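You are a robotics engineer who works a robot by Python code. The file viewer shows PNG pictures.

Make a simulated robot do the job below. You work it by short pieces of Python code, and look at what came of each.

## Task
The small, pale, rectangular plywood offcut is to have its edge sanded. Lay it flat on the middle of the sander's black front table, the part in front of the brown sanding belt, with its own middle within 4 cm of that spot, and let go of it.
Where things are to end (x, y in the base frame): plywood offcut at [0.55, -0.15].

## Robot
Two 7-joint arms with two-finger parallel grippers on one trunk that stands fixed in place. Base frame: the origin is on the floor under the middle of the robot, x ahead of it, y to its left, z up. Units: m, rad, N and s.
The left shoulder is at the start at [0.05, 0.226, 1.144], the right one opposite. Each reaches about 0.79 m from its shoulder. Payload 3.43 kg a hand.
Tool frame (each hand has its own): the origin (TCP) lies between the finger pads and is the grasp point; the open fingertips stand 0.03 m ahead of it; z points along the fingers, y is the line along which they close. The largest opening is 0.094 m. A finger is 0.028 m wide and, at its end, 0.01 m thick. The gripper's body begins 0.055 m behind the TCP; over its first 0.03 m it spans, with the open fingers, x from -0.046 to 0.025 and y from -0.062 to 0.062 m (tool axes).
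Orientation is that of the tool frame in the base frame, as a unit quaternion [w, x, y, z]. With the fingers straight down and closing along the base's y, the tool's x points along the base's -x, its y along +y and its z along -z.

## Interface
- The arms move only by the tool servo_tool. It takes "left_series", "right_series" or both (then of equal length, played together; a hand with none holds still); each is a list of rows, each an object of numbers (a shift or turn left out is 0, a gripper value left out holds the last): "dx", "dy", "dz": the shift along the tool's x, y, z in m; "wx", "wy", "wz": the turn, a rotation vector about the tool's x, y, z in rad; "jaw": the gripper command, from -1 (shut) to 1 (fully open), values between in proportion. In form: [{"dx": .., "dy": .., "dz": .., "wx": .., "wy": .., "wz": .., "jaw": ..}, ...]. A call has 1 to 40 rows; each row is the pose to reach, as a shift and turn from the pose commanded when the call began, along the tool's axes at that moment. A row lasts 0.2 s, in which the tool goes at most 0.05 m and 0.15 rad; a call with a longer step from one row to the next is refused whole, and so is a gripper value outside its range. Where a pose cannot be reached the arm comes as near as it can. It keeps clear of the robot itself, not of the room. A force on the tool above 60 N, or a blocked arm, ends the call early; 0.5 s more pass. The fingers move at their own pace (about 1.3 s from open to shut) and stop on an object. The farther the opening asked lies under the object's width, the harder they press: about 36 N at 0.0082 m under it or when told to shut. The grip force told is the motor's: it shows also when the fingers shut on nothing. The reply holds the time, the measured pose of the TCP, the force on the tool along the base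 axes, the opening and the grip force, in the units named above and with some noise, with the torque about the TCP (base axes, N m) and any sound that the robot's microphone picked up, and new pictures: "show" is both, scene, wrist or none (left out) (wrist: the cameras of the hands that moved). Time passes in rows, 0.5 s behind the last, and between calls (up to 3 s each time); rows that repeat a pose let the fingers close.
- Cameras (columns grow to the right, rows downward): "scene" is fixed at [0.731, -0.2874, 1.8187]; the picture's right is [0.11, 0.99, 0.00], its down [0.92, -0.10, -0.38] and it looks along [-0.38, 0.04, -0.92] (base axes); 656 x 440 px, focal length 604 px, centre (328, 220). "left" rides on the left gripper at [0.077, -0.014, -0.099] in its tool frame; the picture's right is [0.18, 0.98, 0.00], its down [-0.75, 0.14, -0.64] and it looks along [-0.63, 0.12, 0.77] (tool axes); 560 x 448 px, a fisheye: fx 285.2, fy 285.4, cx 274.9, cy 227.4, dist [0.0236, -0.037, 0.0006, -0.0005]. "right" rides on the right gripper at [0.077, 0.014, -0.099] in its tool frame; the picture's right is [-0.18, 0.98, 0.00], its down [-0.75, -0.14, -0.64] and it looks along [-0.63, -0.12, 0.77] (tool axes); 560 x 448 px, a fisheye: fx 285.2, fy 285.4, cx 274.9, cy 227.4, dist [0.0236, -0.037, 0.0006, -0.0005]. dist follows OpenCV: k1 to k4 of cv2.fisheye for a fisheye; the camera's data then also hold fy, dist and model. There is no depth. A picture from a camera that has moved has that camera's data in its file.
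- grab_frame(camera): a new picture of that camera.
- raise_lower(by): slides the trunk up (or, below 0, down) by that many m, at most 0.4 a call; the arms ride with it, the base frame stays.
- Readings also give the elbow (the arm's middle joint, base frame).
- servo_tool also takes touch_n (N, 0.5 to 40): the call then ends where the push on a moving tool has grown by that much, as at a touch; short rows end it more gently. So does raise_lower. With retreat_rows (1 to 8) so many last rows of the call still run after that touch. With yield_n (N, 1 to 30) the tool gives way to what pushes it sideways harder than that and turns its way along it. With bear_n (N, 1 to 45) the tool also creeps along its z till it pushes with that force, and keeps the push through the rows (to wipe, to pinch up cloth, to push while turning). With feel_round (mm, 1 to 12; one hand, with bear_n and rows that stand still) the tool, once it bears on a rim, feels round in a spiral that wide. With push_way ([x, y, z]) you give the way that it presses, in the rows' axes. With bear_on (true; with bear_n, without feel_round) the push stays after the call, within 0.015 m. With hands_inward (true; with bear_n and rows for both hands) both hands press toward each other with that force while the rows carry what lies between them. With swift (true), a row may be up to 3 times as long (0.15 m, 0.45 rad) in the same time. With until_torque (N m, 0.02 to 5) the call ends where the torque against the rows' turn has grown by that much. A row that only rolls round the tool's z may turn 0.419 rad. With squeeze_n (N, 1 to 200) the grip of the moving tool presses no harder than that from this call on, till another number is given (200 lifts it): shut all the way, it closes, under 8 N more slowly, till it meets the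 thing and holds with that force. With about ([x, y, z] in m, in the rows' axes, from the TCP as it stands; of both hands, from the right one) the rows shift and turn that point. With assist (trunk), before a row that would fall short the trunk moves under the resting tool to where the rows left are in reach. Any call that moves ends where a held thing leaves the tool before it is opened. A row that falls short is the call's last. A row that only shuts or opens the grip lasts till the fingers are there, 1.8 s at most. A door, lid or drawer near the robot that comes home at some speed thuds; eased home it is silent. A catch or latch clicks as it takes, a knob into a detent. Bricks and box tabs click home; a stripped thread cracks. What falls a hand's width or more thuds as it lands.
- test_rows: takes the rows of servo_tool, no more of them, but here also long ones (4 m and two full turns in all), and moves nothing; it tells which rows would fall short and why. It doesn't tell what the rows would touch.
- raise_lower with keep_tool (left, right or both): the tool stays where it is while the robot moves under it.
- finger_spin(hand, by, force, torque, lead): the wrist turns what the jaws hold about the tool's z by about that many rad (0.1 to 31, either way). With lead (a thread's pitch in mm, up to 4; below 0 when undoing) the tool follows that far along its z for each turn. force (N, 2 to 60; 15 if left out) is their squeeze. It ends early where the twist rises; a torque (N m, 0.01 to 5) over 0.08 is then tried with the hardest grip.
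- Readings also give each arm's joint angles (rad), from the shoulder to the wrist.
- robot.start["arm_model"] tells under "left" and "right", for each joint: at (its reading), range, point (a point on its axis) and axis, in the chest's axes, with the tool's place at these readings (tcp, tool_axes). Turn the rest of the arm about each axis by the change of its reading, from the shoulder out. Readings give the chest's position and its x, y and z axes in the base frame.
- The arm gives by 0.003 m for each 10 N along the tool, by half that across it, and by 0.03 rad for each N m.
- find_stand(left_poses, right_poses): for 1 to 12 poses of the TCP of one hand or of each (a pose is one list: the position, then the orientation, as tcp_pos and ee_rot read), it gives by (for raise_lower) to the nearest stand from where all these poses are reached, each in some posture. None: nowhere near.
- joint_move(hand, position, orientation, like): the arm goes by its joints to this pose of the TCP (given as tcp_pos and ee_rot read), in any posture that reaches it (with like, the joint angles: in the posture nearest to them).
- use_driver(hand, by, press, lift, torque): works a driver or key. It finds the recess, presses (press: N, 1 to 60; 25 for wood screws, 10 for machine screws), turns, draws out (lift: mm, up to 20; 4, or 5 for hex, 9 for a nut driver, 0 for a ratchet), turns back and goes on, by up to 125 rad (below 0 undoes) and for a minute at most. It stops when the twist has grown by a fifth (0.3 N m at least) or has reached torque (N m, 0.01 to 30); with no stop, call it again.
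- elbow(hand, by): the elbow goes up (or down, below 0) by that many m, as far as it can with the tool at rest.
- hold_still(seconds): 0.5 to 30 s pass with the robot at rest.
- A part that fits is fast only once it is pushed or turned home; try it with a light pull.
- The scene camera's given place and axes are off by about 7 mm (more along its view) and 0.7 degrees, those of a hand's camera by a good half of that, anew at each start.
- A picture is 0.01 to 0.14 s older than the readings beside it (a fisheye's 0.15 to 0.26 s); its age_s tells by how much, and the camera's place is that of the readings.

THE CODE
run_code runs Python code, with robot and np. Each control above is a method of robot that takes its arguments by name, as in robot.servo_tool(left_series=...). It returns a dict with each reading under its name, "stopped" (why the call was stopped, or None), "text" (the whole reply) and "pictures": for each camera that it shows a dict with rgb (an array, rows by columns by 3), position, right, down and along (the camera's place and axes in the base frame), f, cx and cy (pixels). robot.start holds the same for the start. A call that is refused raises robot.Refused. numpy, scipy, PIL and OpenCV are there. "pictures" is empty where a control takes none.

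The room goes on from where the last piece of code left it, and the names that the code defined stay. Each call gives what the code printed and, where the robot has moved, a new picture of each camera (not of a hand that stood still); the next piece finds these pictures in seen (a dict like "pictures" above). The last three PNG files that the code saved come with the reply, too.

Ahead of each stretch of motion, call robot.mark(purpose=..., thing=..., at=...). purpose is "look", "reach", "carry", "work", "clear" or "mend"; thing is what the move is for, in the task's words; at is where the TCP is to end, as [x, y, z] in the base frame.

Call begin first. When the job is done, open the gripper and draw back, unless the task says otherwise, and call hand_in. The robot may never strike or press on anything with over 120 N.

Request:
begin()

```text
The code runs in /workdir/runs/start0.
clock: 0.0
left_tcp_pos: [0.3418, -0.0562, 1.1947]
left_ee_rot: [0.0, 0.0, 1.0, 0.0]
left_contact_force: [1.0, 0.4, 0.3]
left_ft_torque: [-0.03, -0.01, 0.01]
left_width: 0.0941
left_finger_force: 0.0
left_joint angles: [2.19, 0.075, -1.485, 1.463, -0.96, 1.745, -1.67]
left_elbow: [0.295, 0.2292, 1.3216]
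right_tcp_pos: [0.2325, -0.3372, 1.2019]
right_ee_rot: [0.0, 0.0, 1.0, 0.0]
right_contact_force: [0.2, -0.2, 0.0]
right_ft_torque: [0.01, -0.01, -0.01]
right_width: 0.0943
right_finger_force: 0.1
right_joint angles: [0.466, 2.107, 0.223, 2.121, -0.742, 1.854, -2.536]
right_elbow: [-0.0048, -0.4856, 1.2977]
trunk travel left (down, up): [-0.171, 0.095]
chest position: [-0.0009, -0.0001, 1.1439]
chest axes: [[1.0, 0.0, 0.0], [0.0, 1.0, 0.0], [0.0, 0.0, 1.0]]
at 0 s; pictures: scene, right, left
```

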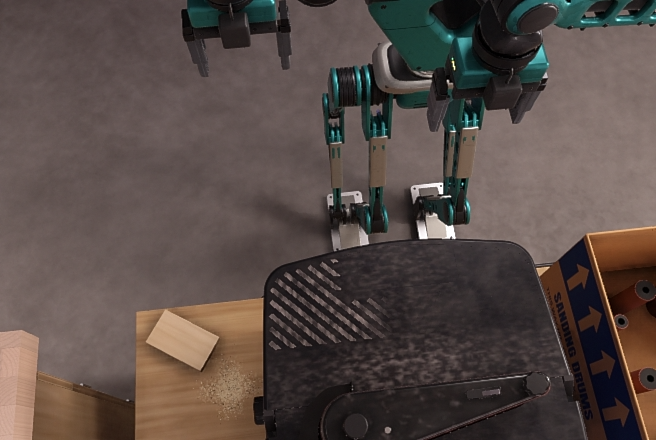

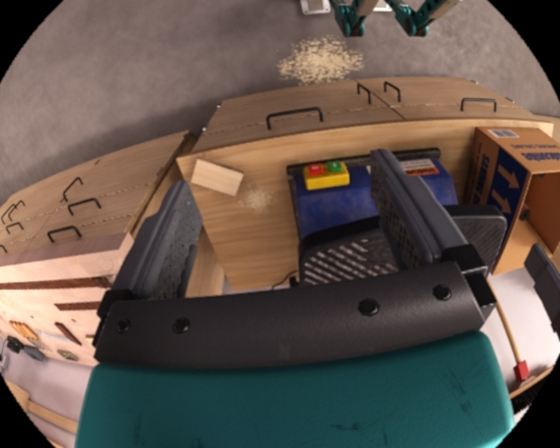

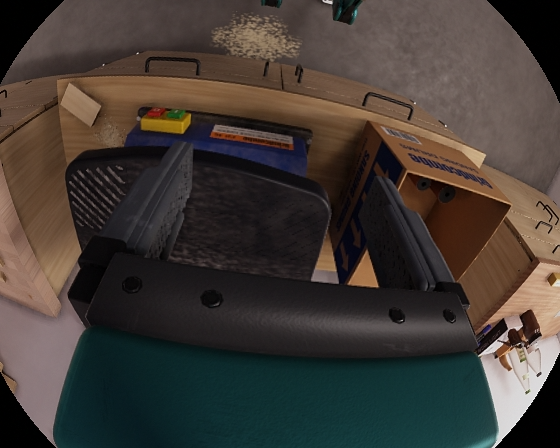

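```python
import cv2
from PIL import Image
S=robot.start
print(S.keys())
for k,p in S['pictures'].items():
    print(k,{a:b for a,b in p.items() if a!='rgb'})
    Image.fromarray(p['rgb']).resize((p['rgb'].shape[1]*2,p['rgb'].shape[0]*2),Image.LANCZOS).save(f'{k}0.png')
print(S['arm_model'])
```

```text
dict_keys(['stopped', 'text', 'clock', 'left_tcp_pos', 'left_ee_rot', 'left_contact_force', 'left_ft_torque', 'left_width', 'left_finger_force', 'left_joint angles', 'left_elbow', 'right_tcp_pos', 'right_ee_rot', 'right_contact_force', 'right_ft_torque', 'right_width', 'right_finger_force', 'right_joint angles', 'right_elbow', 'trunk travel left (down, up)', 'chest position', 'chest axes', 'pictures', 'arm_model'])
scene {'position': array([ 0.731 , -0.2874,  1.8187]), 'right': array([0.1066, 0.9943, 0.    ]), 'down': array([ 0.9192, -0.0986, -0.3812]), 'along': array([-0.3791,  0.0407, -0.9245]), 'f': 604.4, 'cx': 328.0, 'cy': 220.0, 'age_s': 0.098}
right {'position': array([ 0.1551, -0.3226,  1.3009]), 'right': array([1.835e-01, 9.830e-01, 7.000e-04]), 'down': array([ 0.7528, -0.1409,  0.6429]), 'along': array([ 0.6321, -0.1175, -0.7659]), 'f': 285.2, 'cx': 274.9, 'cy': 227.4, 'fy': 285.4, 'dist': array([ 0.0236, -0.037 ,  0.0006, -0.0005]), 'model': 'fisheye', 'age_s': 0.195}
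left {'position': array([ 0.2638, -0.0703,  1.2946]), 'right': array([-0.1832,  0.9831, -0.0015]), 'down': array([0.7542, 0.1415, 0.6412]), 'along': array([ 0.6305,  0.1163, -0.7674]), 'f': 285.2, 'cx': 274.9, 'cy': 227.4, 'fy': 285.4, 'dist': array([ 0.0236, -0.037 ,  0.0006, -0.0005]), 'model': 'fisheye', 'age_s': 0.179}
{'left': {'at': [2.19126, 0.07418, -1.48597, 1.46171, -0.96028, 1.7455, -1.67098], 'range': [[-1.15192, 2.96706], [-0.40143, 2.56563], [-2.56563, 2.56563], [0.03491, 2.51327], [-2.86234, 2.86234], [-2.00713, 2.00713], [-3.00197, 3.00197]], 'point': [[0.05, 0.1612, 0.0], [0.05, 0.2256, 0.0], [0.124, 0.2324, 0.0528], [0.2967, 0.2283, 0.1784], [0.3221, 0.1397, 0.2061], [0.3419, -0.0561, 0.2409], [0.3419, -0.0562, 0.1859]], 'axis': [[0.0, -1.0, 0.0], [-0.5814, 0.0, 0.8136], [-0.8114, -0.0741, -0.5798], [0.5844, -0.0845, -0.8071], [-0.099, 0.9797, -0.1743], [0.9949, 0.1005, -0.0005], [0.0005, 0.0005, 1.0]], 'slides': [False, False, False, False, False, False, False], 'tcp': [0.3419, -0.0562, 0.0509], 'tool_axes': [[-1.0, -0.0005, 0.0005], [-0.0005, 1.0, -0.0005], [-0.0005, -0.0005, -1.0]]}, 'right': {'at': [0.46653, 2.10679, 0.2234, 2.12145, -0.74246, 1.85441, -2.53631], 'range': [[-1.15192, 2.96706], [-0.40143, 2.56563], [-2.56563, 2.56563], [0.03491, 2.51327], [-2.86234, 2.86234], [-2.00713, 2.00713], [-3.00197, 3.00197]], 'point': [[0.05, -0.1612, 0.0], [0.05, -0.2256, 0.0], [0.0291, -0.304, 0.0416], [-0.0041, -0.4845, 0.1508], [0.0745, -0.4466, 0.1913], [0.2323, -0.3374, 0.2473], [0.2323, -0.3374, 0.1923]], 'axis': [[0.0, -1.0, 0.0], [-0.8931, 0.0, -0.4498], [-0.2297, -0.8597, 0.4562], [-0.575, 0.4981, 0.6491], [0.7894, 0.5462, 0.2801], [-0.569, 0.8223, 0.0], [0.0002, 0.0002, -1.0]], 'slides': [False, False, False, False, False, False, False], 'tcp': [0.2323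, -0.3374, 0.0573], 'tool_axes': [[-1.0, -0.0001, -0.0002], [-0.0001, 1.0, 0.0002], [0.0002, 0.0002, -1.0]]}}
at 0 s; pictures: scene0.png, right0.png, left0.png
```

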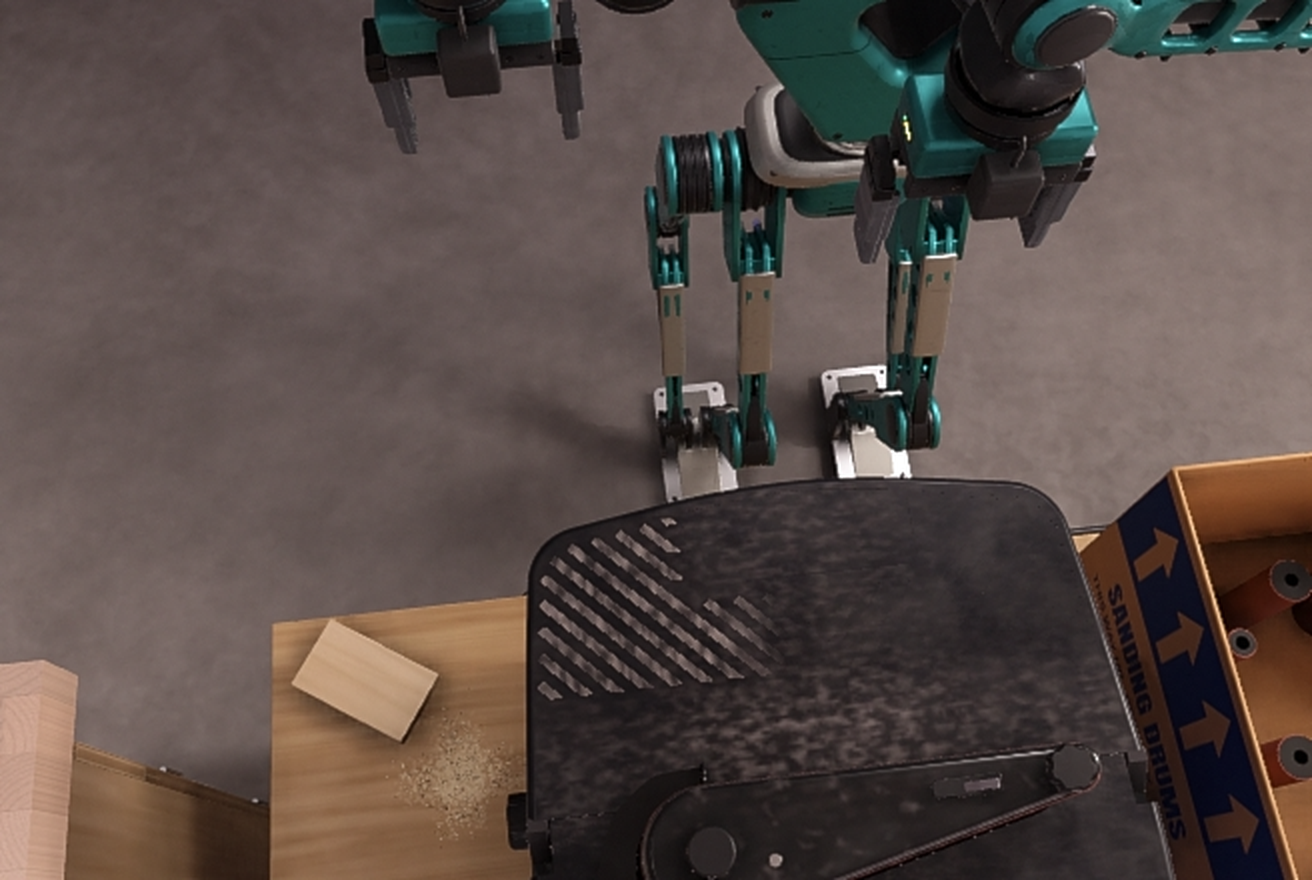

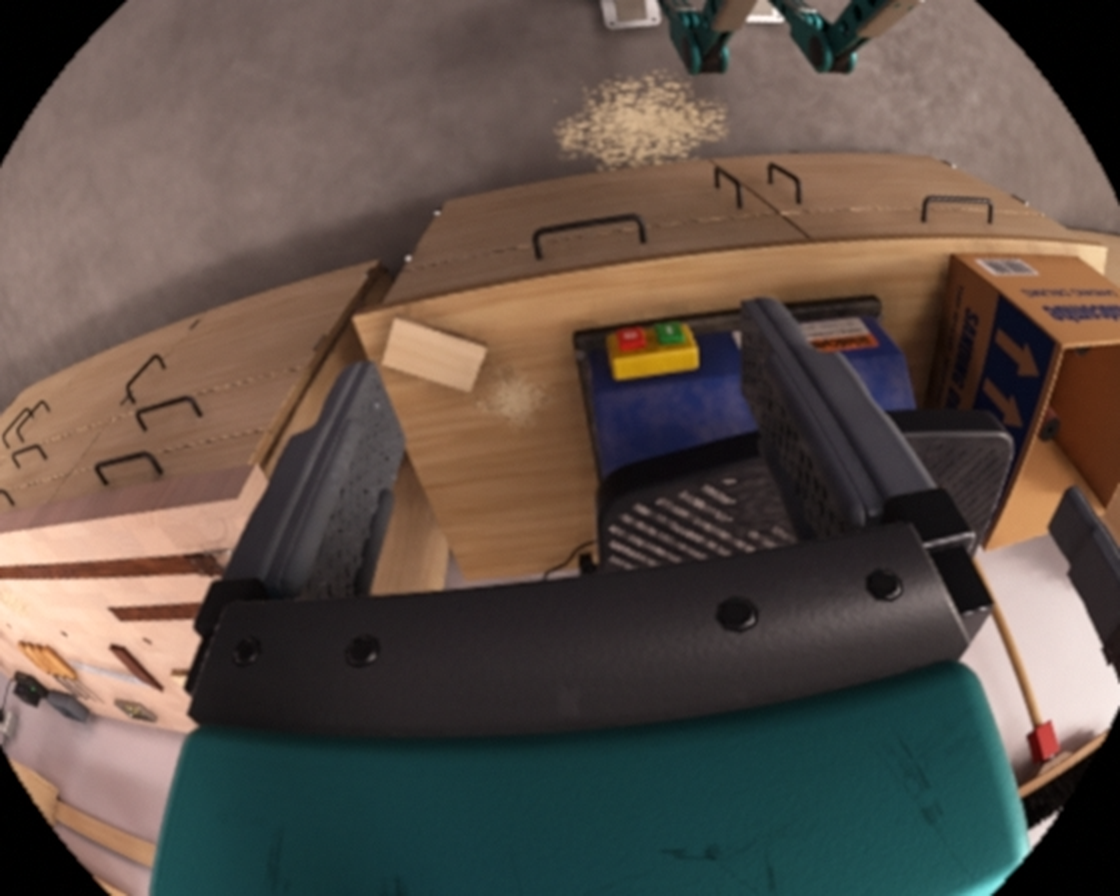

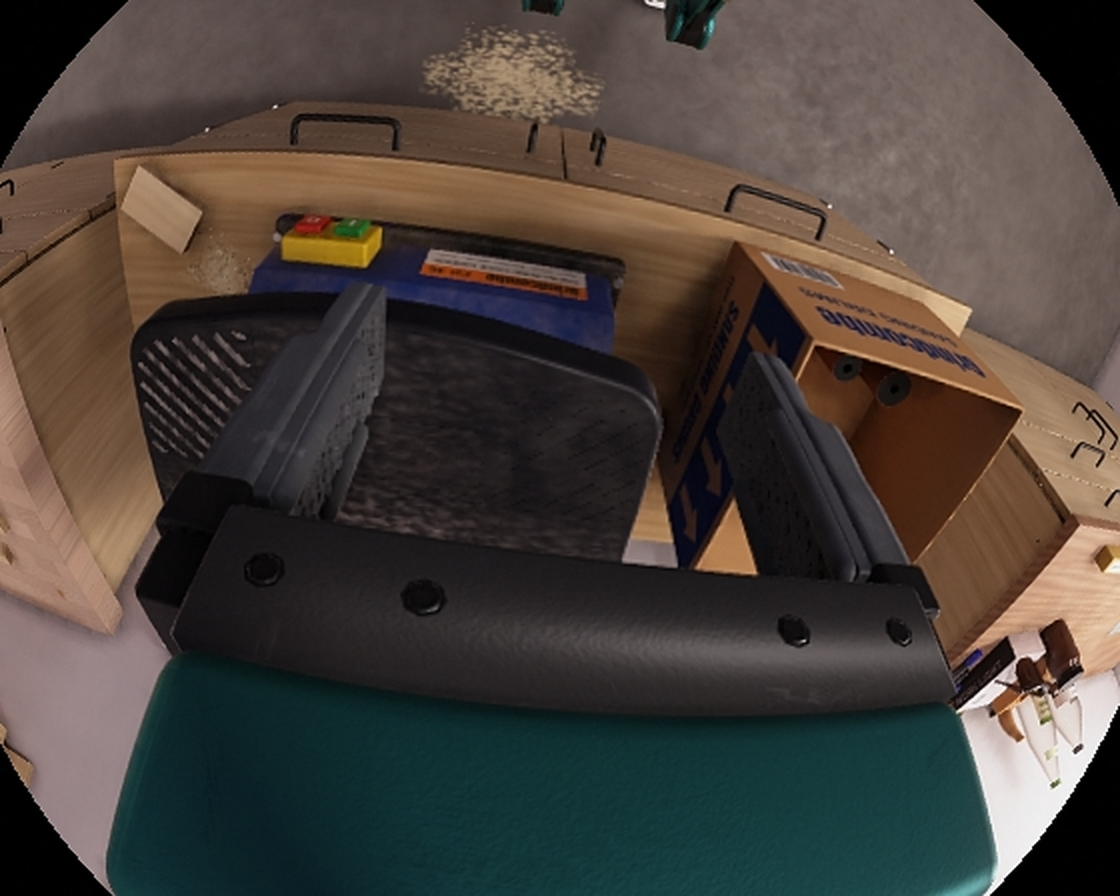

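```python
def crop(p,x0,y0,x1,y1,s,name=None,gain=1):
    im=np.clip(p['rgb'][y0:y1,x0:x1].astype(float)*gain,0,255).astype(np.uint8)
    im=cv2.resize(im,None,fx=s,fy=s,interpolation=cv2.INTER_CUBIC)
    if name: Image.fromarray(im).save(name)
    return im
P0=S['pictures']
crop(P0['scene'],130,295,230,385,9,'a.png')
crop(P0['right'],165,135,265,225,9,'b.png')
crop(P0['left'],35,60,135,150,9,'c.png')
```

```text
at 0 s; pictures: a.png, b.png, c.png
```

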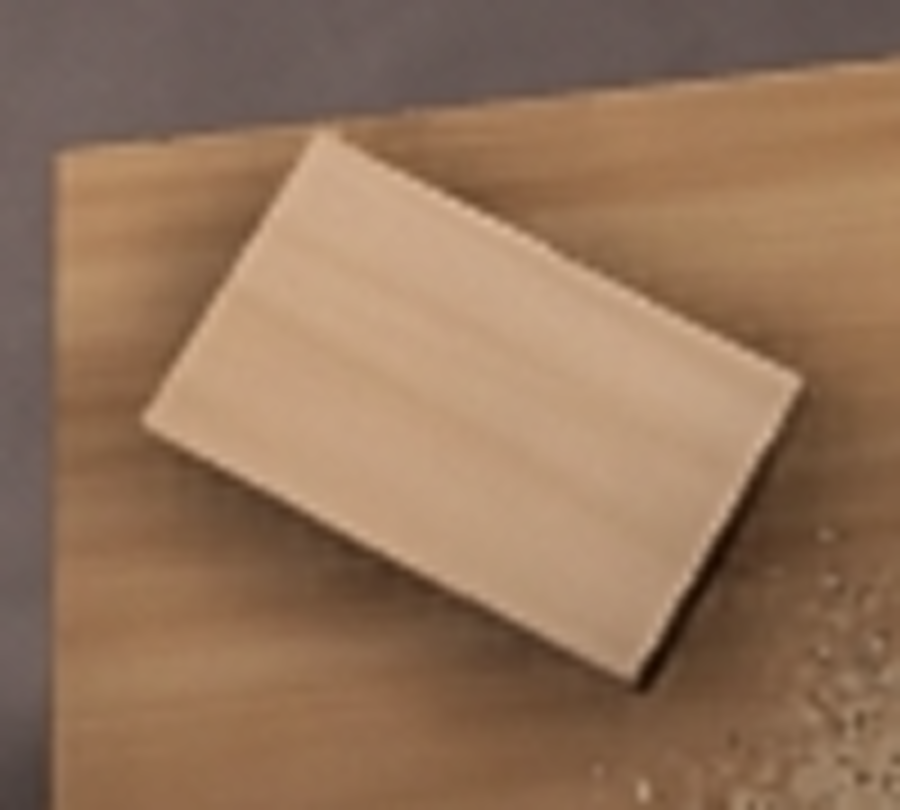

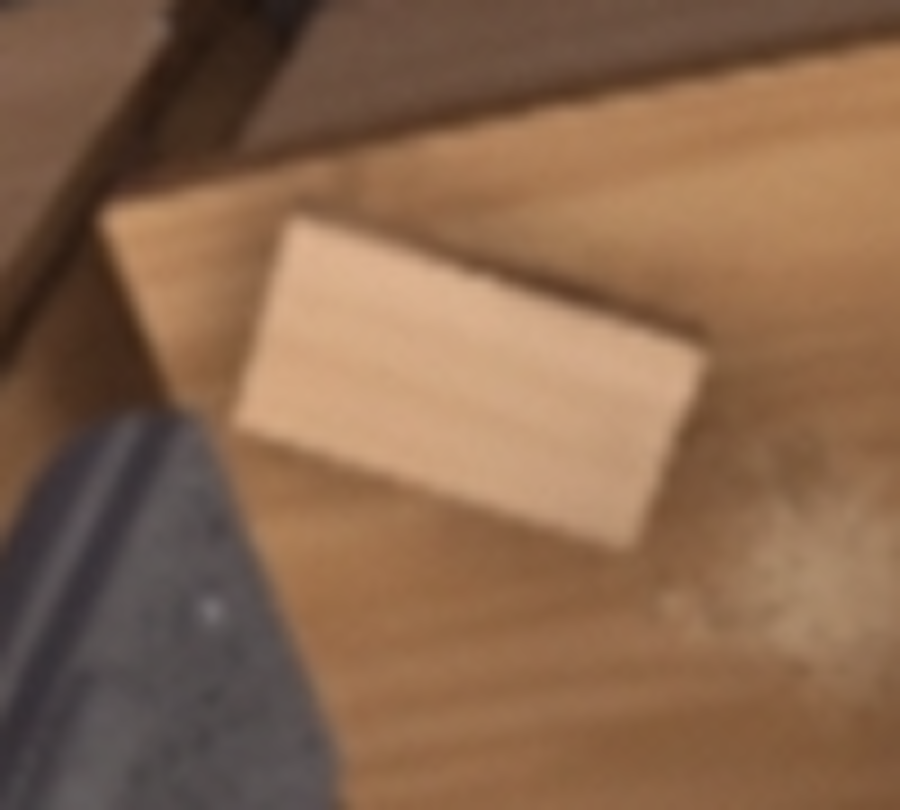

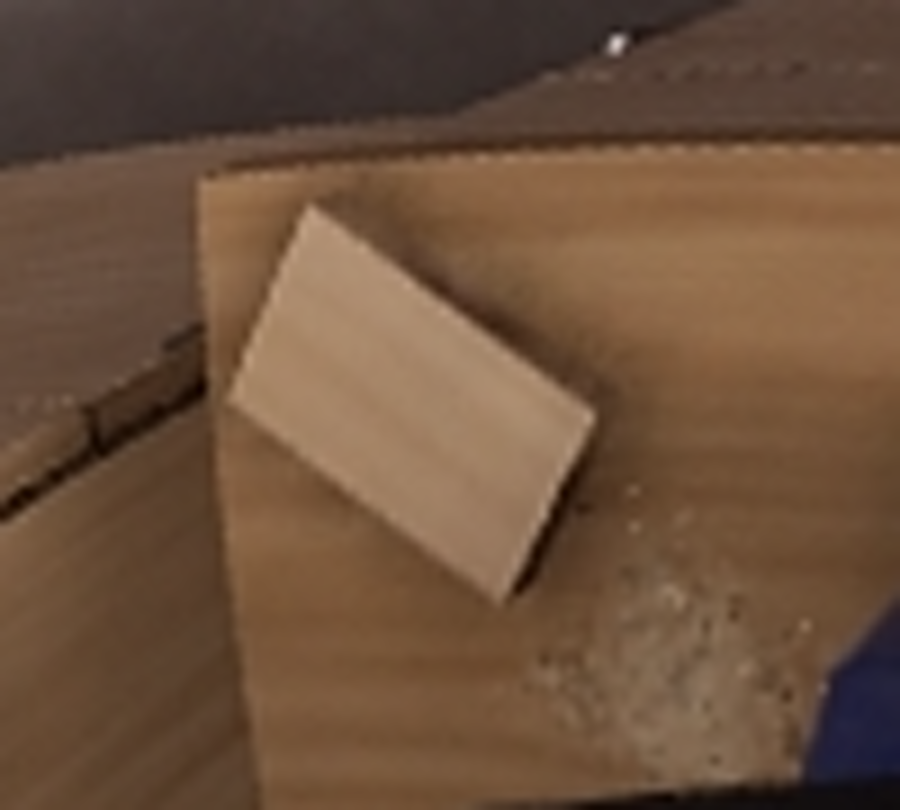

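```python
def ray(p,u,v):
    if p.get('model')=='fisheye':
        K=np.array([[p['f'],0,p['cx']],[0,p['fy'],p['cy']],[0,0,1]])
        x=(u-p['cx'])/p['f'];y=(v-p['cy'])/p['fy']
        td=np.hypot(x,y);k=p['dist'];t=td
        for i in range(30):
            t-= (t*(1+k[0]*t**2+k[1]*t**4+k[2]*t**6+k[3]*t**8)-td)/(1+3*k[0]*t**2+5*k[1]*t**4+7*k[2]*t**6+9*k[3]*t**8)
        d=np.array([np.sin(t)*x/td,np.sin(t)*y/td,np.cos(t)])
    else:
        d=np.array([(u-p['cx'])/p['f'],(v-p['cy'])/p['f'],1])
    d=d[0]*p['right']+d[1]*p['down']+d[2]*p['along']
    return np.array(p['position']),d/np.linalg.norm(d)
def proj(p,X):
    d=np.asarray(X)-p['position'];c=np.array([d@p['right'],d@p['down'],d@p['along']])
    if p.get('model')=='fisheye':
        r=np.hypot(c[0],c[1]);t=np.arctan2(r,c[2]);k=p['dist']
        td=t*(1+k[0]*t**2+k[1]*t**4+k[2]*t**6+k[3]*t**8)
        return np.array([p['cx']+p['f']*td*c[0]/r,p['cy']+p['fy']*td*c[1]/r])
    return np.array([p['cx']+p['f']*c[0]/c[2],p['cy']+p['f']*c[1]/c[2]])
def tri(rs):
    A=np.zeros((3,3));b=np.zeros(3)
    for o,d in rs:
        M=np.eye(3)-np.outer(d,d);A+=M;b+=M@o
    X=np.linalg.solve(A,b)
    return X,[float(np.linalg.norm(np.cross(X-o,d)).round(4)) for o,d in rs]
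def onz(p,u,v,z):
    o,d=ray(p,u,v);return o+d*(z-o[2])/d[2]
def uc(x0,y0,s,pts): return [(x0+(a+.5)/s-.5,y0+(b+.5)/s-.5) for a,b in pts]
sc=uc(130,295,9,[(322,125),(806,378),(634,686),(141,421),(56,155)])
rc=uc(165,135,9,[(291,213),(710,349),(632,551),(234,424),(102,214)])
lc=uc(35,60,9,[(310,203),(598,413),(502,604),(229,401),(199,181)])
np.set_printoptions(precision=4,suppress=True)
C=[]
for a,b,c in zip(sc,rc,lc):
    rs=[ray(P0['scene'],*a),ray(P0['right'],*b),ray(P0['left'],*c)]
    X,e=tri(rs);C.append(X);print(X,e,tri(rs[:2])[0],tri(rs[1:])[0],tri([rs[0],rs[2]])[0])
C=np.array(C)
print([np.linalg.norm(C[i]-C[(i+1)%4]) for i in range(4)],C[:4].mean(0))
crop(P0['scene'],240,220,600,440,4,'a.png',1.8)
crop(P0['right'],270,130,530,310,5,'b.png',1.6)
crop(P0['left'],50,100,350,300,5,'c.png',1.8)
```

```text
[ 0.412  -0.567   0.6743] [0.0021, 0.0052, 0.0056] [ 0.4144 -0.5659  0.6817] [ 0.4095 -0.5615  0.6818] [ 0.409  -0.5717  0.6641]
[ 0.4775 -0.4648  0.6752] [0.003, 0.0055, 0.0058] [ 0.4796 -0.4643  0.6824] [ 0.473  -0.459   0.6851] [ 0.4754 -0.4694  0.6637]
[ 0.5371 -0.5031  0.6764] [0.0023, 0.006, 0.0068] [ 0.5394 -0.5022  0.6838] [ 0.5301 -0.4961  0.6886] [ 0.5354 -0.5082  0.6642]
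[ 0.4719 -0.6052  0.6752] [0.0017, 0.0056, 0.0061] [ 0.474  -0.6037  0.6831] [ 0.4687 -0.5995  0.6825] [ 0.4694 -0.6101  0.6646]
[ 0.4068 -0.6298  0.6541] [0.0019, 0.0057, 0.0062] [ 0.4096 -0.628   0.6623] [ 0.4039 -0.6228  0.6632] [ 0.4034 -0.6354  0.6431]
[np.float64(0.12142579814636636), np.float64(0.0708499477510462), np.float64(0.12110932490302986), np.float64(0.07100539139494397)] [ 0.4746 -0.535   0.6753]
at 0 s; pictures: a.png, b.png, c.png
```

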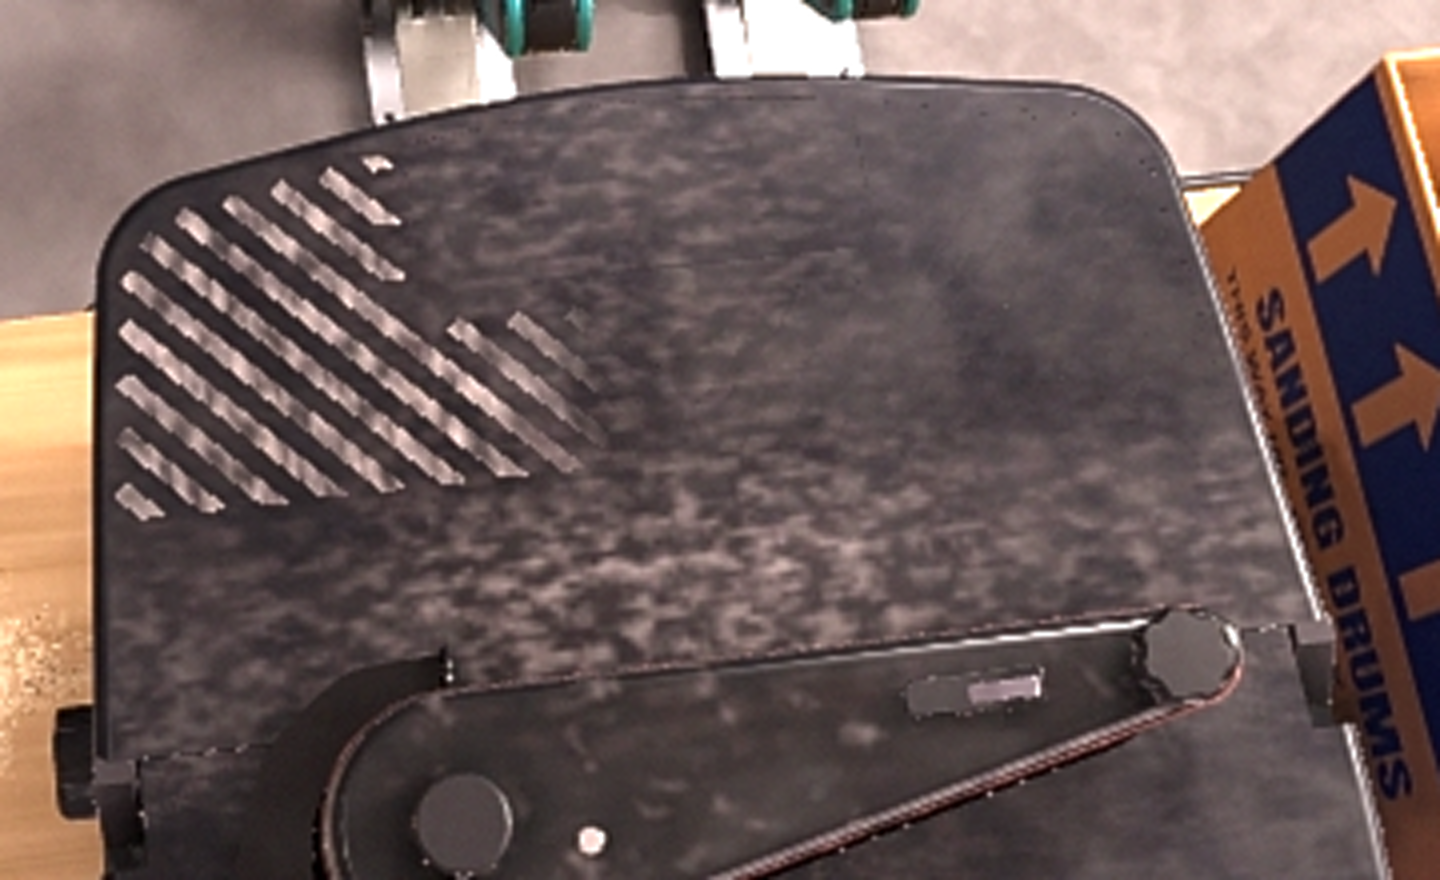

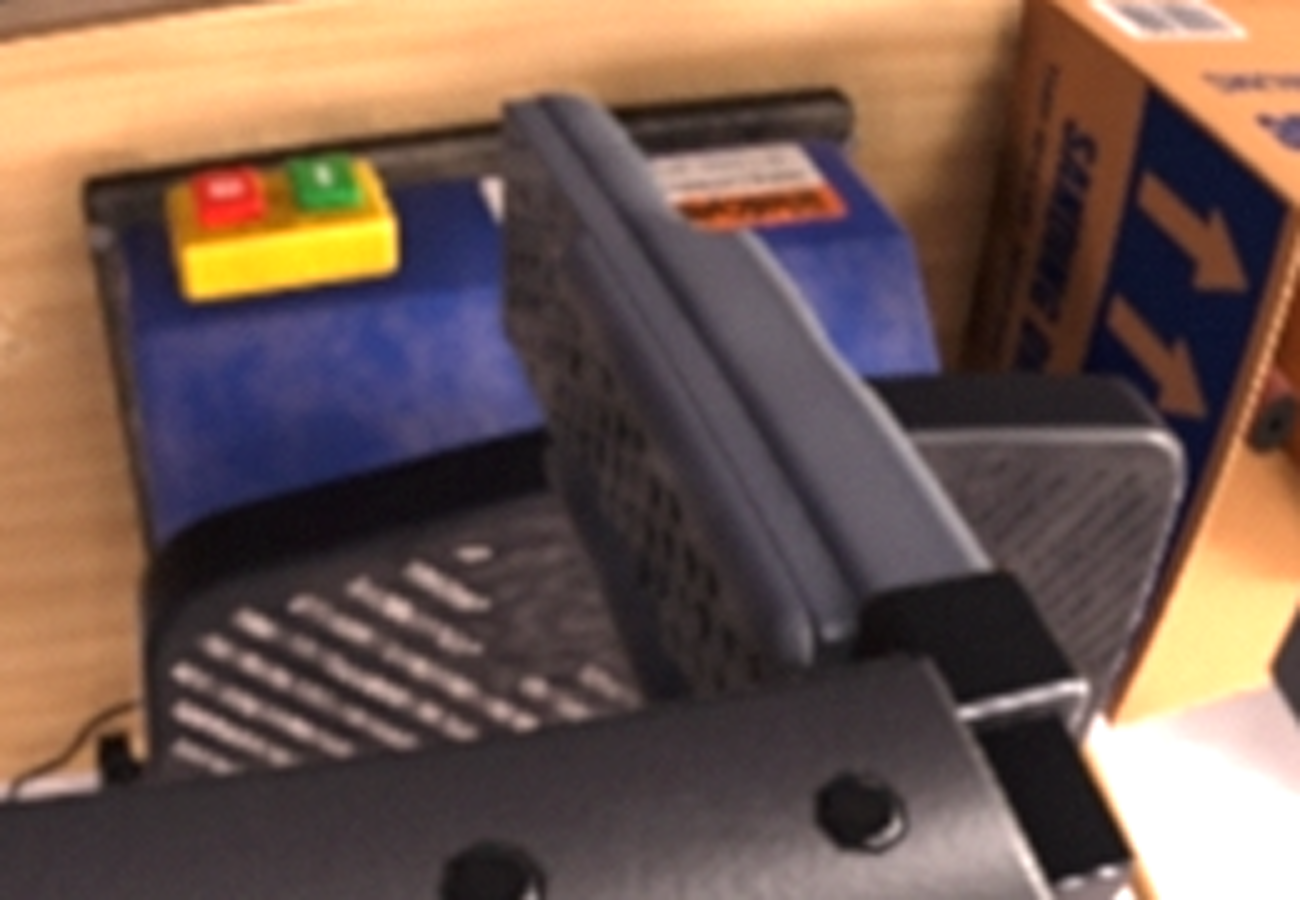

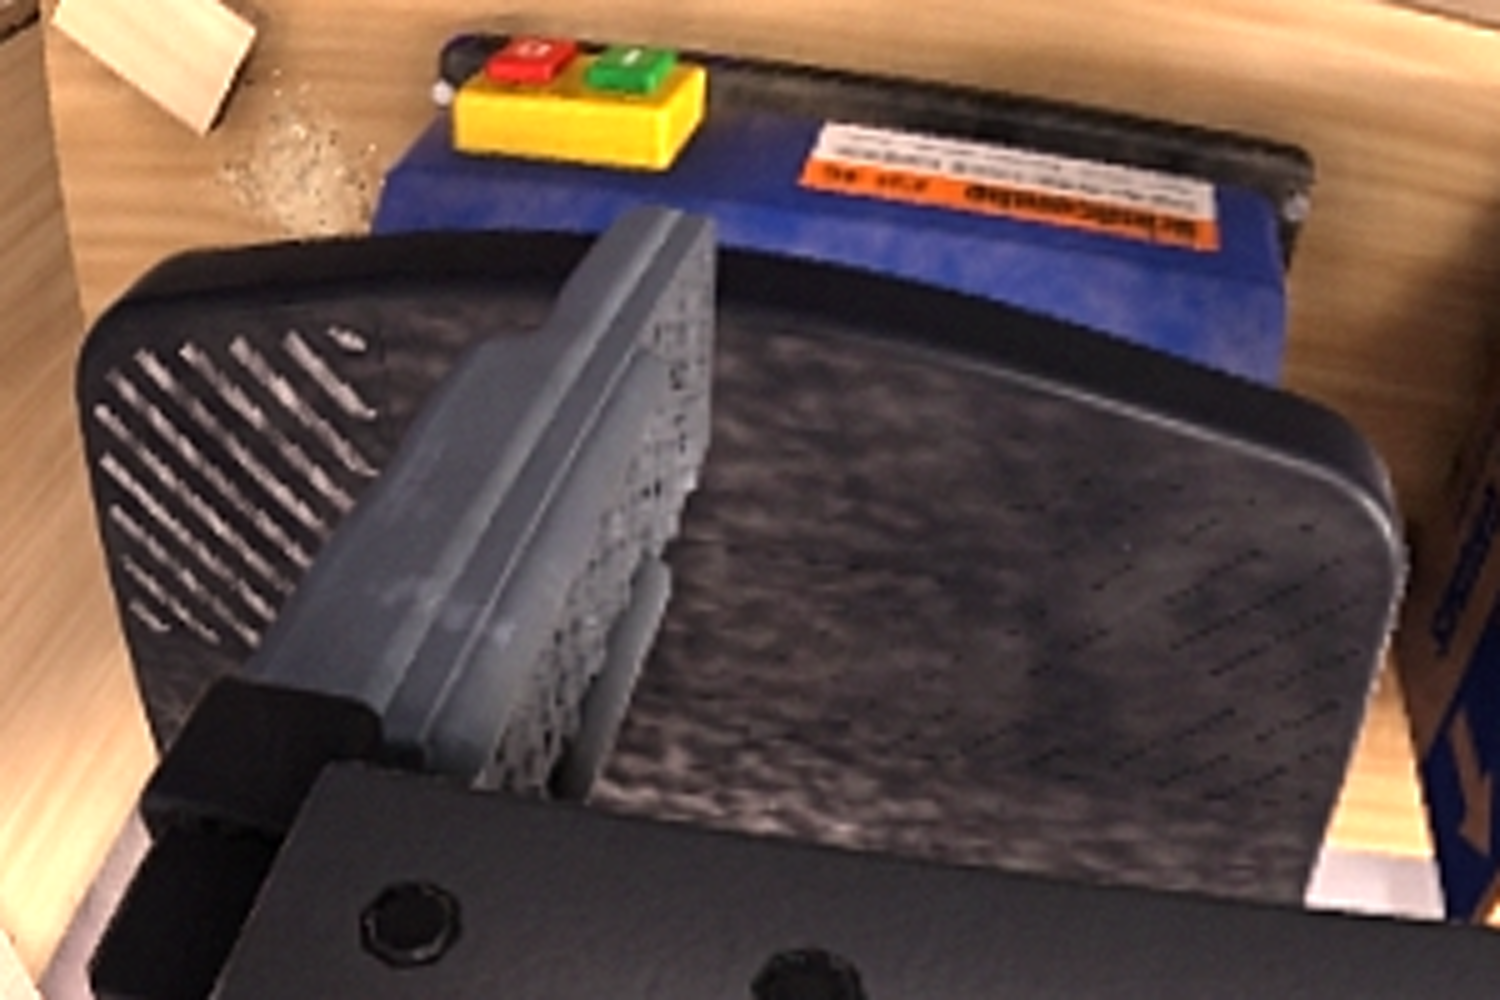

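```python
s2=uc(240,220,4,[(379,163),(398,221),(402,277),(128,277),(124,326),(186,214)])
r2=uc(270,130,5,[(476,552),(490,604),(480,650),(179,668),(178,709),(244,613)])
l2=uc(50,100,5,[(350,340),(374,414),(374,474),(100,408),(104,457),(142,353)])
T=[]
for a,b,c in zip(s2,r2,l2):
    rs=[ray(P0['scene'],*a),ray(P0['right'],*b),ray(P0['left'],*c)]
    X,e=tri(rs);T.append(X);print(X,e,tri(rs[:2])[0],tri(rs[1:])[0],tri([rs[0],rs[2]])[0])
zt=np.mean(T,0)[2];print(zt)
for n,pt in dict(fl=(130,210),fm=(700,78),fr=(1130,110),bl=(100,760),br=(1310,620),guard=(445,655),b1=(450,688),b2=(1180,605)).items():
    u=uc(240,220,4,[pt])[0]
    print(n,onz(P0['scene'],*u,zt),onz(P0['scene'],*u,zt+.13))
print(proj(P0['scene'],[.55,-.15,zt]))
# neighbouring bench corner
print('nb',tri([ray(P0['scene'],22,330),ray(P0['right'],125,234)]), tri([ray(P0['scene'],38,338),ray(P0['right'],133,240)]))
crop(P0['scene'],0,300,160,440,6,'a.png',1.)
crop(P0['right'],0,110,240,380,4,'b.png',1.)
crop(P0['left'],0,60,140,340,4,'c.png',1.2)
```

```text
[ 0.4546 -0.2443  0.9921] [0.0044, 0.0048, 0.0041] [ 0.4561 -0.2451  0.9959] [ 0.4506 -0.2411  0.9969] [ 0.4539 -0.2471  0.9847]
[ 0.477  -0.2395  0.9926] [0.0048, 0.0053, 0.0044] [ 0.4785 -0.2405  0.9969] [ 0.4724 -0.2362  0.9979] [ 0.4766 -0.2425  0.9849]
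[ 0.4975 -0.2416  0.9927] [0.0038, 0.0051, 0.0045] [ 0.4992 -0.2421  0.9967] [ 0.4921 -0.2388  0.9982] [ 0.4971 -0.2442  0.9854]
[ 0.4873 -0.3384  0.9913] [0.0032, 0.0047, 0.0044] [ 0.4891 -0.3385  0.9951] [ 0.4825 -0.3345  0.9962] [ 0.4864 -0.3416  0.9848]
[ 0.505  -0.3409  0.9924] [0.0033, 0.0051, 0.0049] [ 0.507  -0.3409  0.9966] [ 0.4995 -0.3367  0.9977] [ 0.5042 -0.3443  0.9853]
[ 0.4662 -0.3161  0.9919] [0.0033, 0.0047, 0.0044] [ 0.4682 -0.3162  0.9954] [ 0.4614 -0.3124  0.9972] [ 0.4652 -0.3193  0.9852]
0.9921532557116254
fl [ 0.4636 -0.339   0.9922] [ 0.5057 -0.3309  1.1222]
fm [ 0.4356 -0.1285  0.9922] [ 0.482  -0.1535  1.1222]
fr [0.4645 0.0248 0.9922] [ 0.5064 -0.0243  1.1222]
bl [ 0.6503 -0.3622  0.9922] [ 0.663  -0.3504  1.1222]
br [0.6487 0.0433 0.9922] [ 0.6616 -0.0087  1.1222]
guard [ 0.6292 -0.2458  0.9922] [ 0.6452 -0.2524  1.1222]
b1 [ 0.6399 -0.2455  0.9922] [ 0.6542 -0.2521  1.1222]
b2 [0.6392 0.0012 0.9922] [ 0.6537 -0.0442  1.1222]
[412.5821 317.4397]
nb (array([ 0.4783, -0.7428,  0.8564]), [0.0096, 0.0096]) (array([ 0.4934, -0.7183,  0.8637]), [0.0045, 0.0045])
at 0 s; pictures: a.png, b.png, c.png
```

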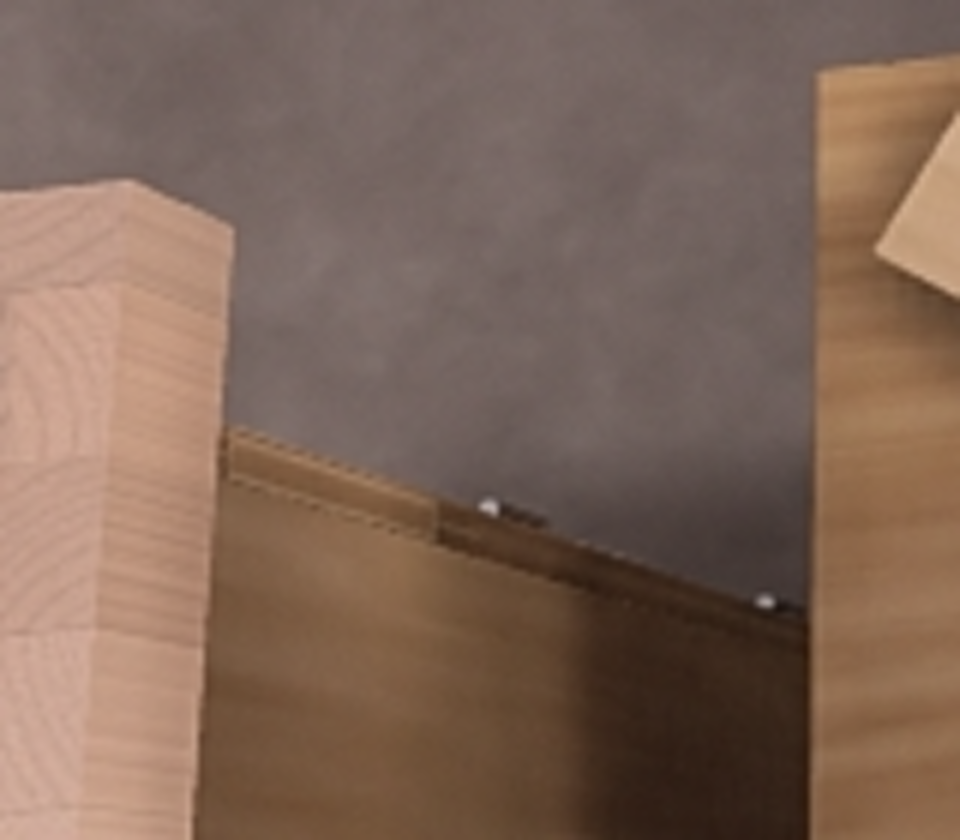

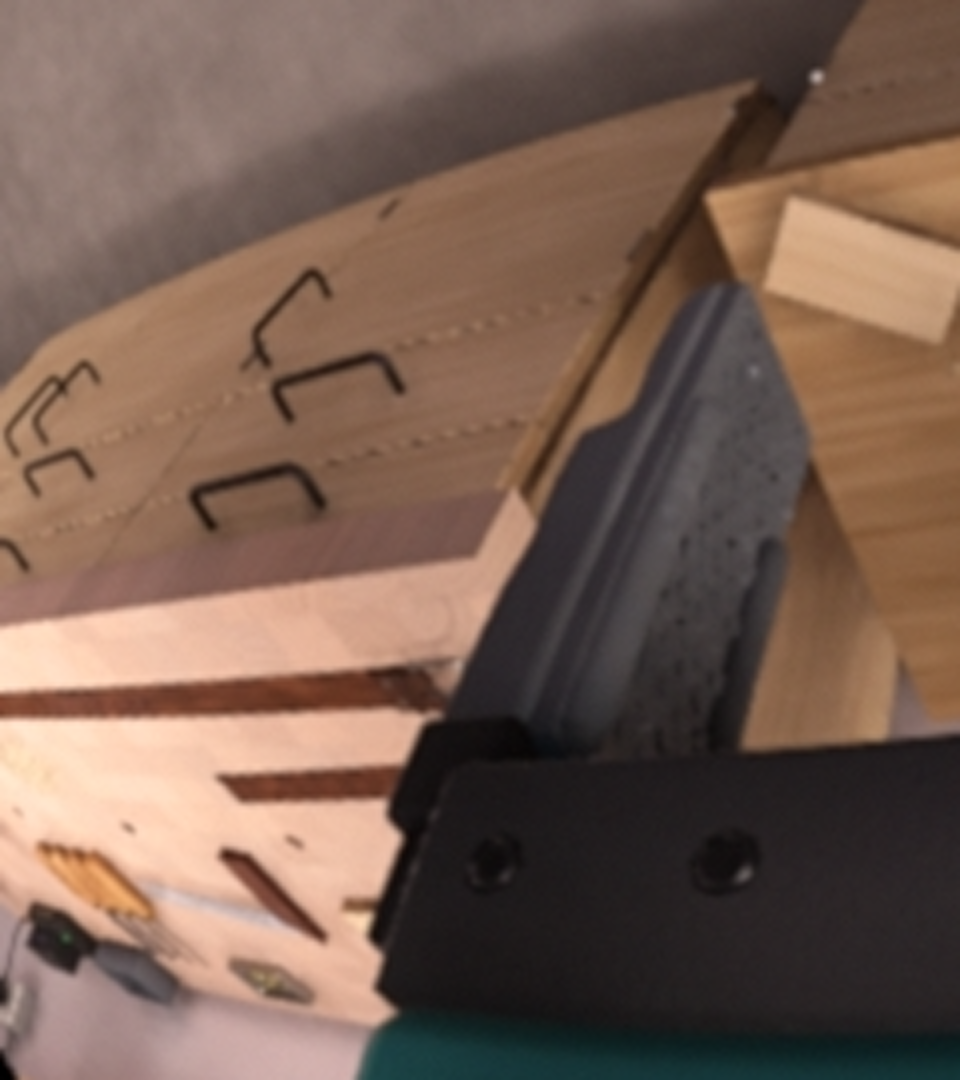

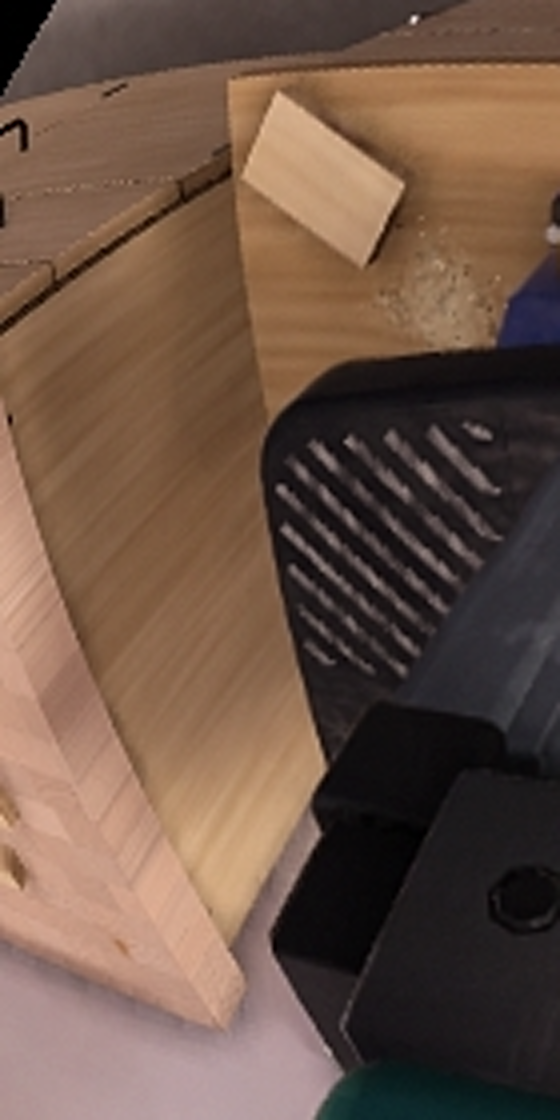

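```python
from scipy.spatial.transform import Rotation as R, Slerp
def q2R(q): return R.from_quat([q[1],q[2],q[3],q[0]])
def R2q(r): x,y,z,w=r.as_quat(); return [float(w),float(x),float(y),float(z)]
R0=q2R([0,0,1,0])
def Ryaw(deg): return R.from_euler('z',deg,degrees=True)*R0
ax=(C[1]-C[0]+C[2]-C[3]);yaw=np.degrees(np.arctan2(ax[1],ax[0]));print(yaw)
g=[.4746,-.535,.69]
def pose(p,y): return [float(a) for a in p]+R2q(Ryaw(y))
for ps in ([pose(g,yaw)],[pose([.55,-.15,1.025],yaw)],[pose([.55,-.15,1.025],90)],[pose(g,yaw),pose([.475,-.53,1.08],yaw),pose([.55,-.15,1.025],90),pose([.55,-.15,1.12],90)]):
    print(robot.find_stand(right_poses=ps)['text'])
def rows_from(p0,r0,ps,rs,jaw=None):
    out=[]
    for i,(p,r) in enumerate(zip(ps,rs)):
        d=r0.inv().apply(np.asarray(p)-p0);w=(r0.inv()*r).as_rotvec()
        row=dict(zip(['dx','dy','dz','wx','wy','wz'],map(float,list(d)+list(w))))
        if jaw is not None: row['jaw']=float(jaw[i] if hasattr(jaw,'__len__') else jaw)
        out.append(row)
    return out
p0=np.array(S['right_tcp_pos'])
t=robot.test_rows(right_series=rows_from(p0,R0,[[.40,-.52,1.0],[.4746,-.535,.80],g,[.4746,-.535,.80],[.47,-.5,1.08],[.55,-.15,1.08],[.55,-.15,1.025]],[Ryaw(a) for a in (40,yaw,yaw,yaw,yaw,90,90)]))
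print(t)
```

```text
57.40564054046039
by: -0.1
by: 0.0
by: 0.0
by: None
{'stopped': None, 'text': 'right hand would fall short: row 1, 2, 3, 4, 5, 6, 7 (row 1: joint 6, 7 at its end (1 is at the shoulder); short by 0.166 m and 0.367 rad; another posture of the arm reaches the last pose; with assist the robot looks for a place from which the rows are in reach)', 'right hand would fall short': 'row 1, 2, 3, 4, 5, 6, 7 (row 1: joint 6, 7 at its end (1 is at the shoulder); short by 0.166 m and 0.367 rad; another posture of the arm reaches the last pose; with assist the robot looks for a place from which the rows are in reach)', 'pictures': {}}
at 0 s; pictures: scene
```

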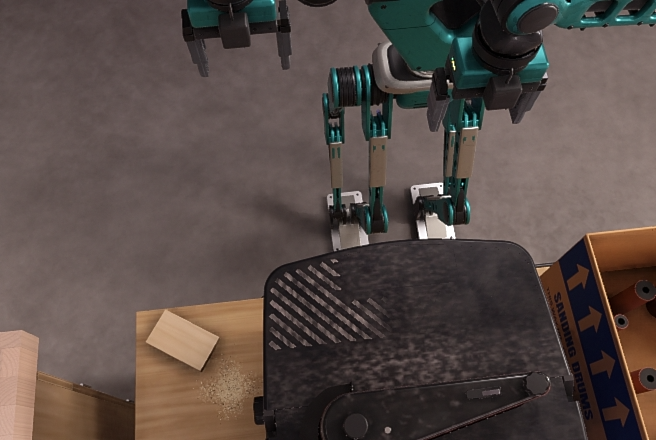

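```python
from scipy.optimize import least_squares
AM=S['arm_model']['right']
at=np.array(AM['at']);rng=np.array(AM['range']);pts=np.array(AM['point']);axs=np.array(AM['axis']);axs/=np.linalg.norm(axs,axis=1)[:,None]
TA=np.array(AM['tool_axes'])
def fk(q,cz=1.1439):
    Rm=np.eye(3);t=np.zeros(3);js=[]
    for i in range(7):
        js.append(Rm@pts[i]+t)
        Ri=R.from_rotvec(axs[i]*(q[i]-at[i])).as_matrix()
        t=t+Rm@(pts[i]-Ri@pts[i]);Rm=Rm@Ri
    c=np.array([0,0,cz])
    return Rm@np.array(AM['tcp'])+t+c,R.from_matrix(Rm@R0.as_matrix()),np.array(js)+c
def ik(p,r,q0,cz,w=0.002):
    mid=rng.mean(1);hw=(rng[:,1]-rng[:,0])/2
    def f(q):
        a,b,_=fk(q,cz)
        return np.r_[a-p,.3*(b*r.inv()).as_rotvec(),w*((q-mid)/hw)**4,.0002*(q-q0)]
    s=least_squares(f,np.clip(q0,rng[:,0]+.021,rng[:,1]-.021),bounds=(rng[:,0]+.02,rng[:,1]-.02))
    return s.x,np.linalg.norm(s.fun[:6])
print(fk(at))
y2=yaw-180
for dz in (0,-.05,-.1,-.14):
    print('dz',dz);q=at.copy()
    for p,a in (([.35,-.45,1.05],-60),([.4746,-.535,.80],y2),(g,y2),([.47,-.5,1.08],y2),([.55,-.15,1.08],-90),([.55,-.15,1.025],-90)):
        q,e=ik(np.array(p),Ryaw(a),q,1.1439+dz);print(p,round(e,4),q.round(2),fk(q,1.1439+dz)[2][3].round(3))
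for ps in ([pose(g,y2)],[pose([.55,-.15,1.025],y2)],[pose([.55,-.15,1.025],-90)],[pose(g,y2),pose([.55,-.15,1.025],-90)],[pose(g,y2),pose([.475,-.53,1.08],y2),pose([.55,-.15,1.025],-90),pose([.55,-.15,1.10],-90)]):
    print(robot.find_stand(right_poses=ps)['text'])
```

```text
(array([ 0.2323, -0.3374,  1.2012]), Rotation.from_matrix(array([[-1.,  0.,  0.],
                            [ 0.,  1.,  0.],
                            [ 0.,  0., -1.]])), array([[ 0.05  , -0.1612,  1.1439],
       [ 0.05  , -0.2256,  1.1439],
       [ 0.0291, -0.304 ,  1.1855],
       [-0.0041, -0.4845,  1.2947],
       [ 0.0745, -0.4466,  1.3352],
       [ 0.2323, -0.3374,  1.3912],
       [ 0.2323, -0.3374,  1.3362]]))
dz 0
[0.35, -0.45, 1.05] 0.0 [ 0.06  2.04 -0.1   1.87 -1.13  1.4  -1.87] [ 0.062 -0.497  1.281]
[0.4746, -0.535, 0.8] 0.0 [ 1.12  1.07 -1.38  0.97 -1.63  1.28 -1.12] [ 0.198 -0.483  1.076]
[0.4746, -0.535, 0.69] 0.0 [ 0.96  0.81 -1.38  0.52 -1.55  1.08 -1.33] [ 0.236 -0.431  1.018]
[0.47, -0.5, 1.08] 0.0 [ 2.09  1.13 -1.92  1.19 -1.42  1.76 -0.96] [ 0.181 -0.492  1.211]
[0.55, -0.15, 1.08] 0.0 [ 1.99  0.4  -1.89  1.17 -1.17  1.6  -0.86] [ 0.315 -0.327  1.255]
[0.55, -0.15, 1.025] 0.0 [ 1.87  0.44 -1.84  1.23 -1.27  1.53 -0.82] [ 0.322 -0.337  1.221]
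dz -0.05
[0.35, -0.45, 1.05] 0.0 [ 0.08  2.11 -0.03  1.8  -1.04  1.5  -1.91] [ 0.058 -0.487  1.25 ]
[0.4746, -0.535, 0.8] 0.0034 [-1.13  2.4   0.01  1.09 -0.4   0.85 -1.42] [ 0.261 -0.431  1.171]
[0.4746, -0.535, 0.69] 0.0747 [-1.13  2.31 -0.    1.34 -0.58  0.54 -1.29] [ 0.245 -0.449  1.163]
[0.47, -0.5, 1.08] 0.0 [-0.61  2.27  0.44  1.09 -0.95  1.6  -1.11] [ 0.18  -0.452  1.25 ]
[0.55, -0.15, 1.08] 0.0505 [-1.13  2.55  1.43  1.38 -1.24  1.66 -0.78] [ 0.289 -0.38   1.203]
[0.55, -0.15, 1.025] 0.0449 [-1.13  2.55  1.28  1.43 -1.22  1.51 -0.78] [ 0.29 -0.38  1.2 ]
dz -0.1
[0.35, -0.45, 1.05] 0.0 [ 0.07  2.17  0.05  1.71 -0.96  1.61 -1.95] [ 0.057 -0.475  1.218]
[0.4746, -0.535, 0.8] 0.0 [-1.02  2.25  0.24  1.12 -0.77  1.03 -1.24] [ 0.226 -0.459  1.129]
[0.4746, -0.535, 0.69] 0.0398 [-1.13  2.36  0.    1.24 -0.48  0.66 -1.36] [ 0.253 -0.44   1.117]
[0.47, -0.5, 1.08] 0.0 [-0.6   2.34  0.48  0.95 -0.92  1.72 -1.16] [ 0.188 -0.438  1.213]
[0.55, -0.15, 1.08] 0.0616 [-1.13  2.55  1.56  1.34 -1.27  1.78 -0.79] [ 0.288 -0.38   1.155]
[0.55, -0.15, 1.025] 0.0497 [-1.13  2.55  1.42  1.38 -1.24  1.64 -0.78] [ 0.289 -0.38   1.153]
dz -0.14
[0.35, -0.45, 1.05] 0.0 [ 0.05  2.23  0.12  1.61 -0.9   1.69 -1.99] [ 0.06  -0.465  1.192]
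[0.4746, -0.535, 0.8] 0.0 [-0.92  2.22  0.27  1.14 -0.85  1.13 -1.21] [ 0.212 -0.464  1.103]
[0.4746, -0.535, 0.69] 0.0147 [-1.13  2.39  0.    1.14 -0.42  0.78 -1.4 ] [ 0.259 -0.433  1.08 ]
[0.47, -0.5, 1.08] 0.0 [-0.62  2.41  0.52  0.78 -0.91  1.83 -1.23] [ 0.2   -0.422  1.182]
[0.55, -0.15, 1.08] 0.0738 [-1.07  2.55  1.57  1.3  -1.24  1.82 -0.8 ] [ 0.28  -0.38   1.131]
[0.55, -0.15, 1.025] 0.0577 [-1.13  2.55  1.52  1.35 -1.26  1.74 -0.79] [ 0.288 -0.38   1.115]
by: -0.1
by: 0.0
by: 0.0
by: -0.1
by: None
at 0 s; pictures: scene
```

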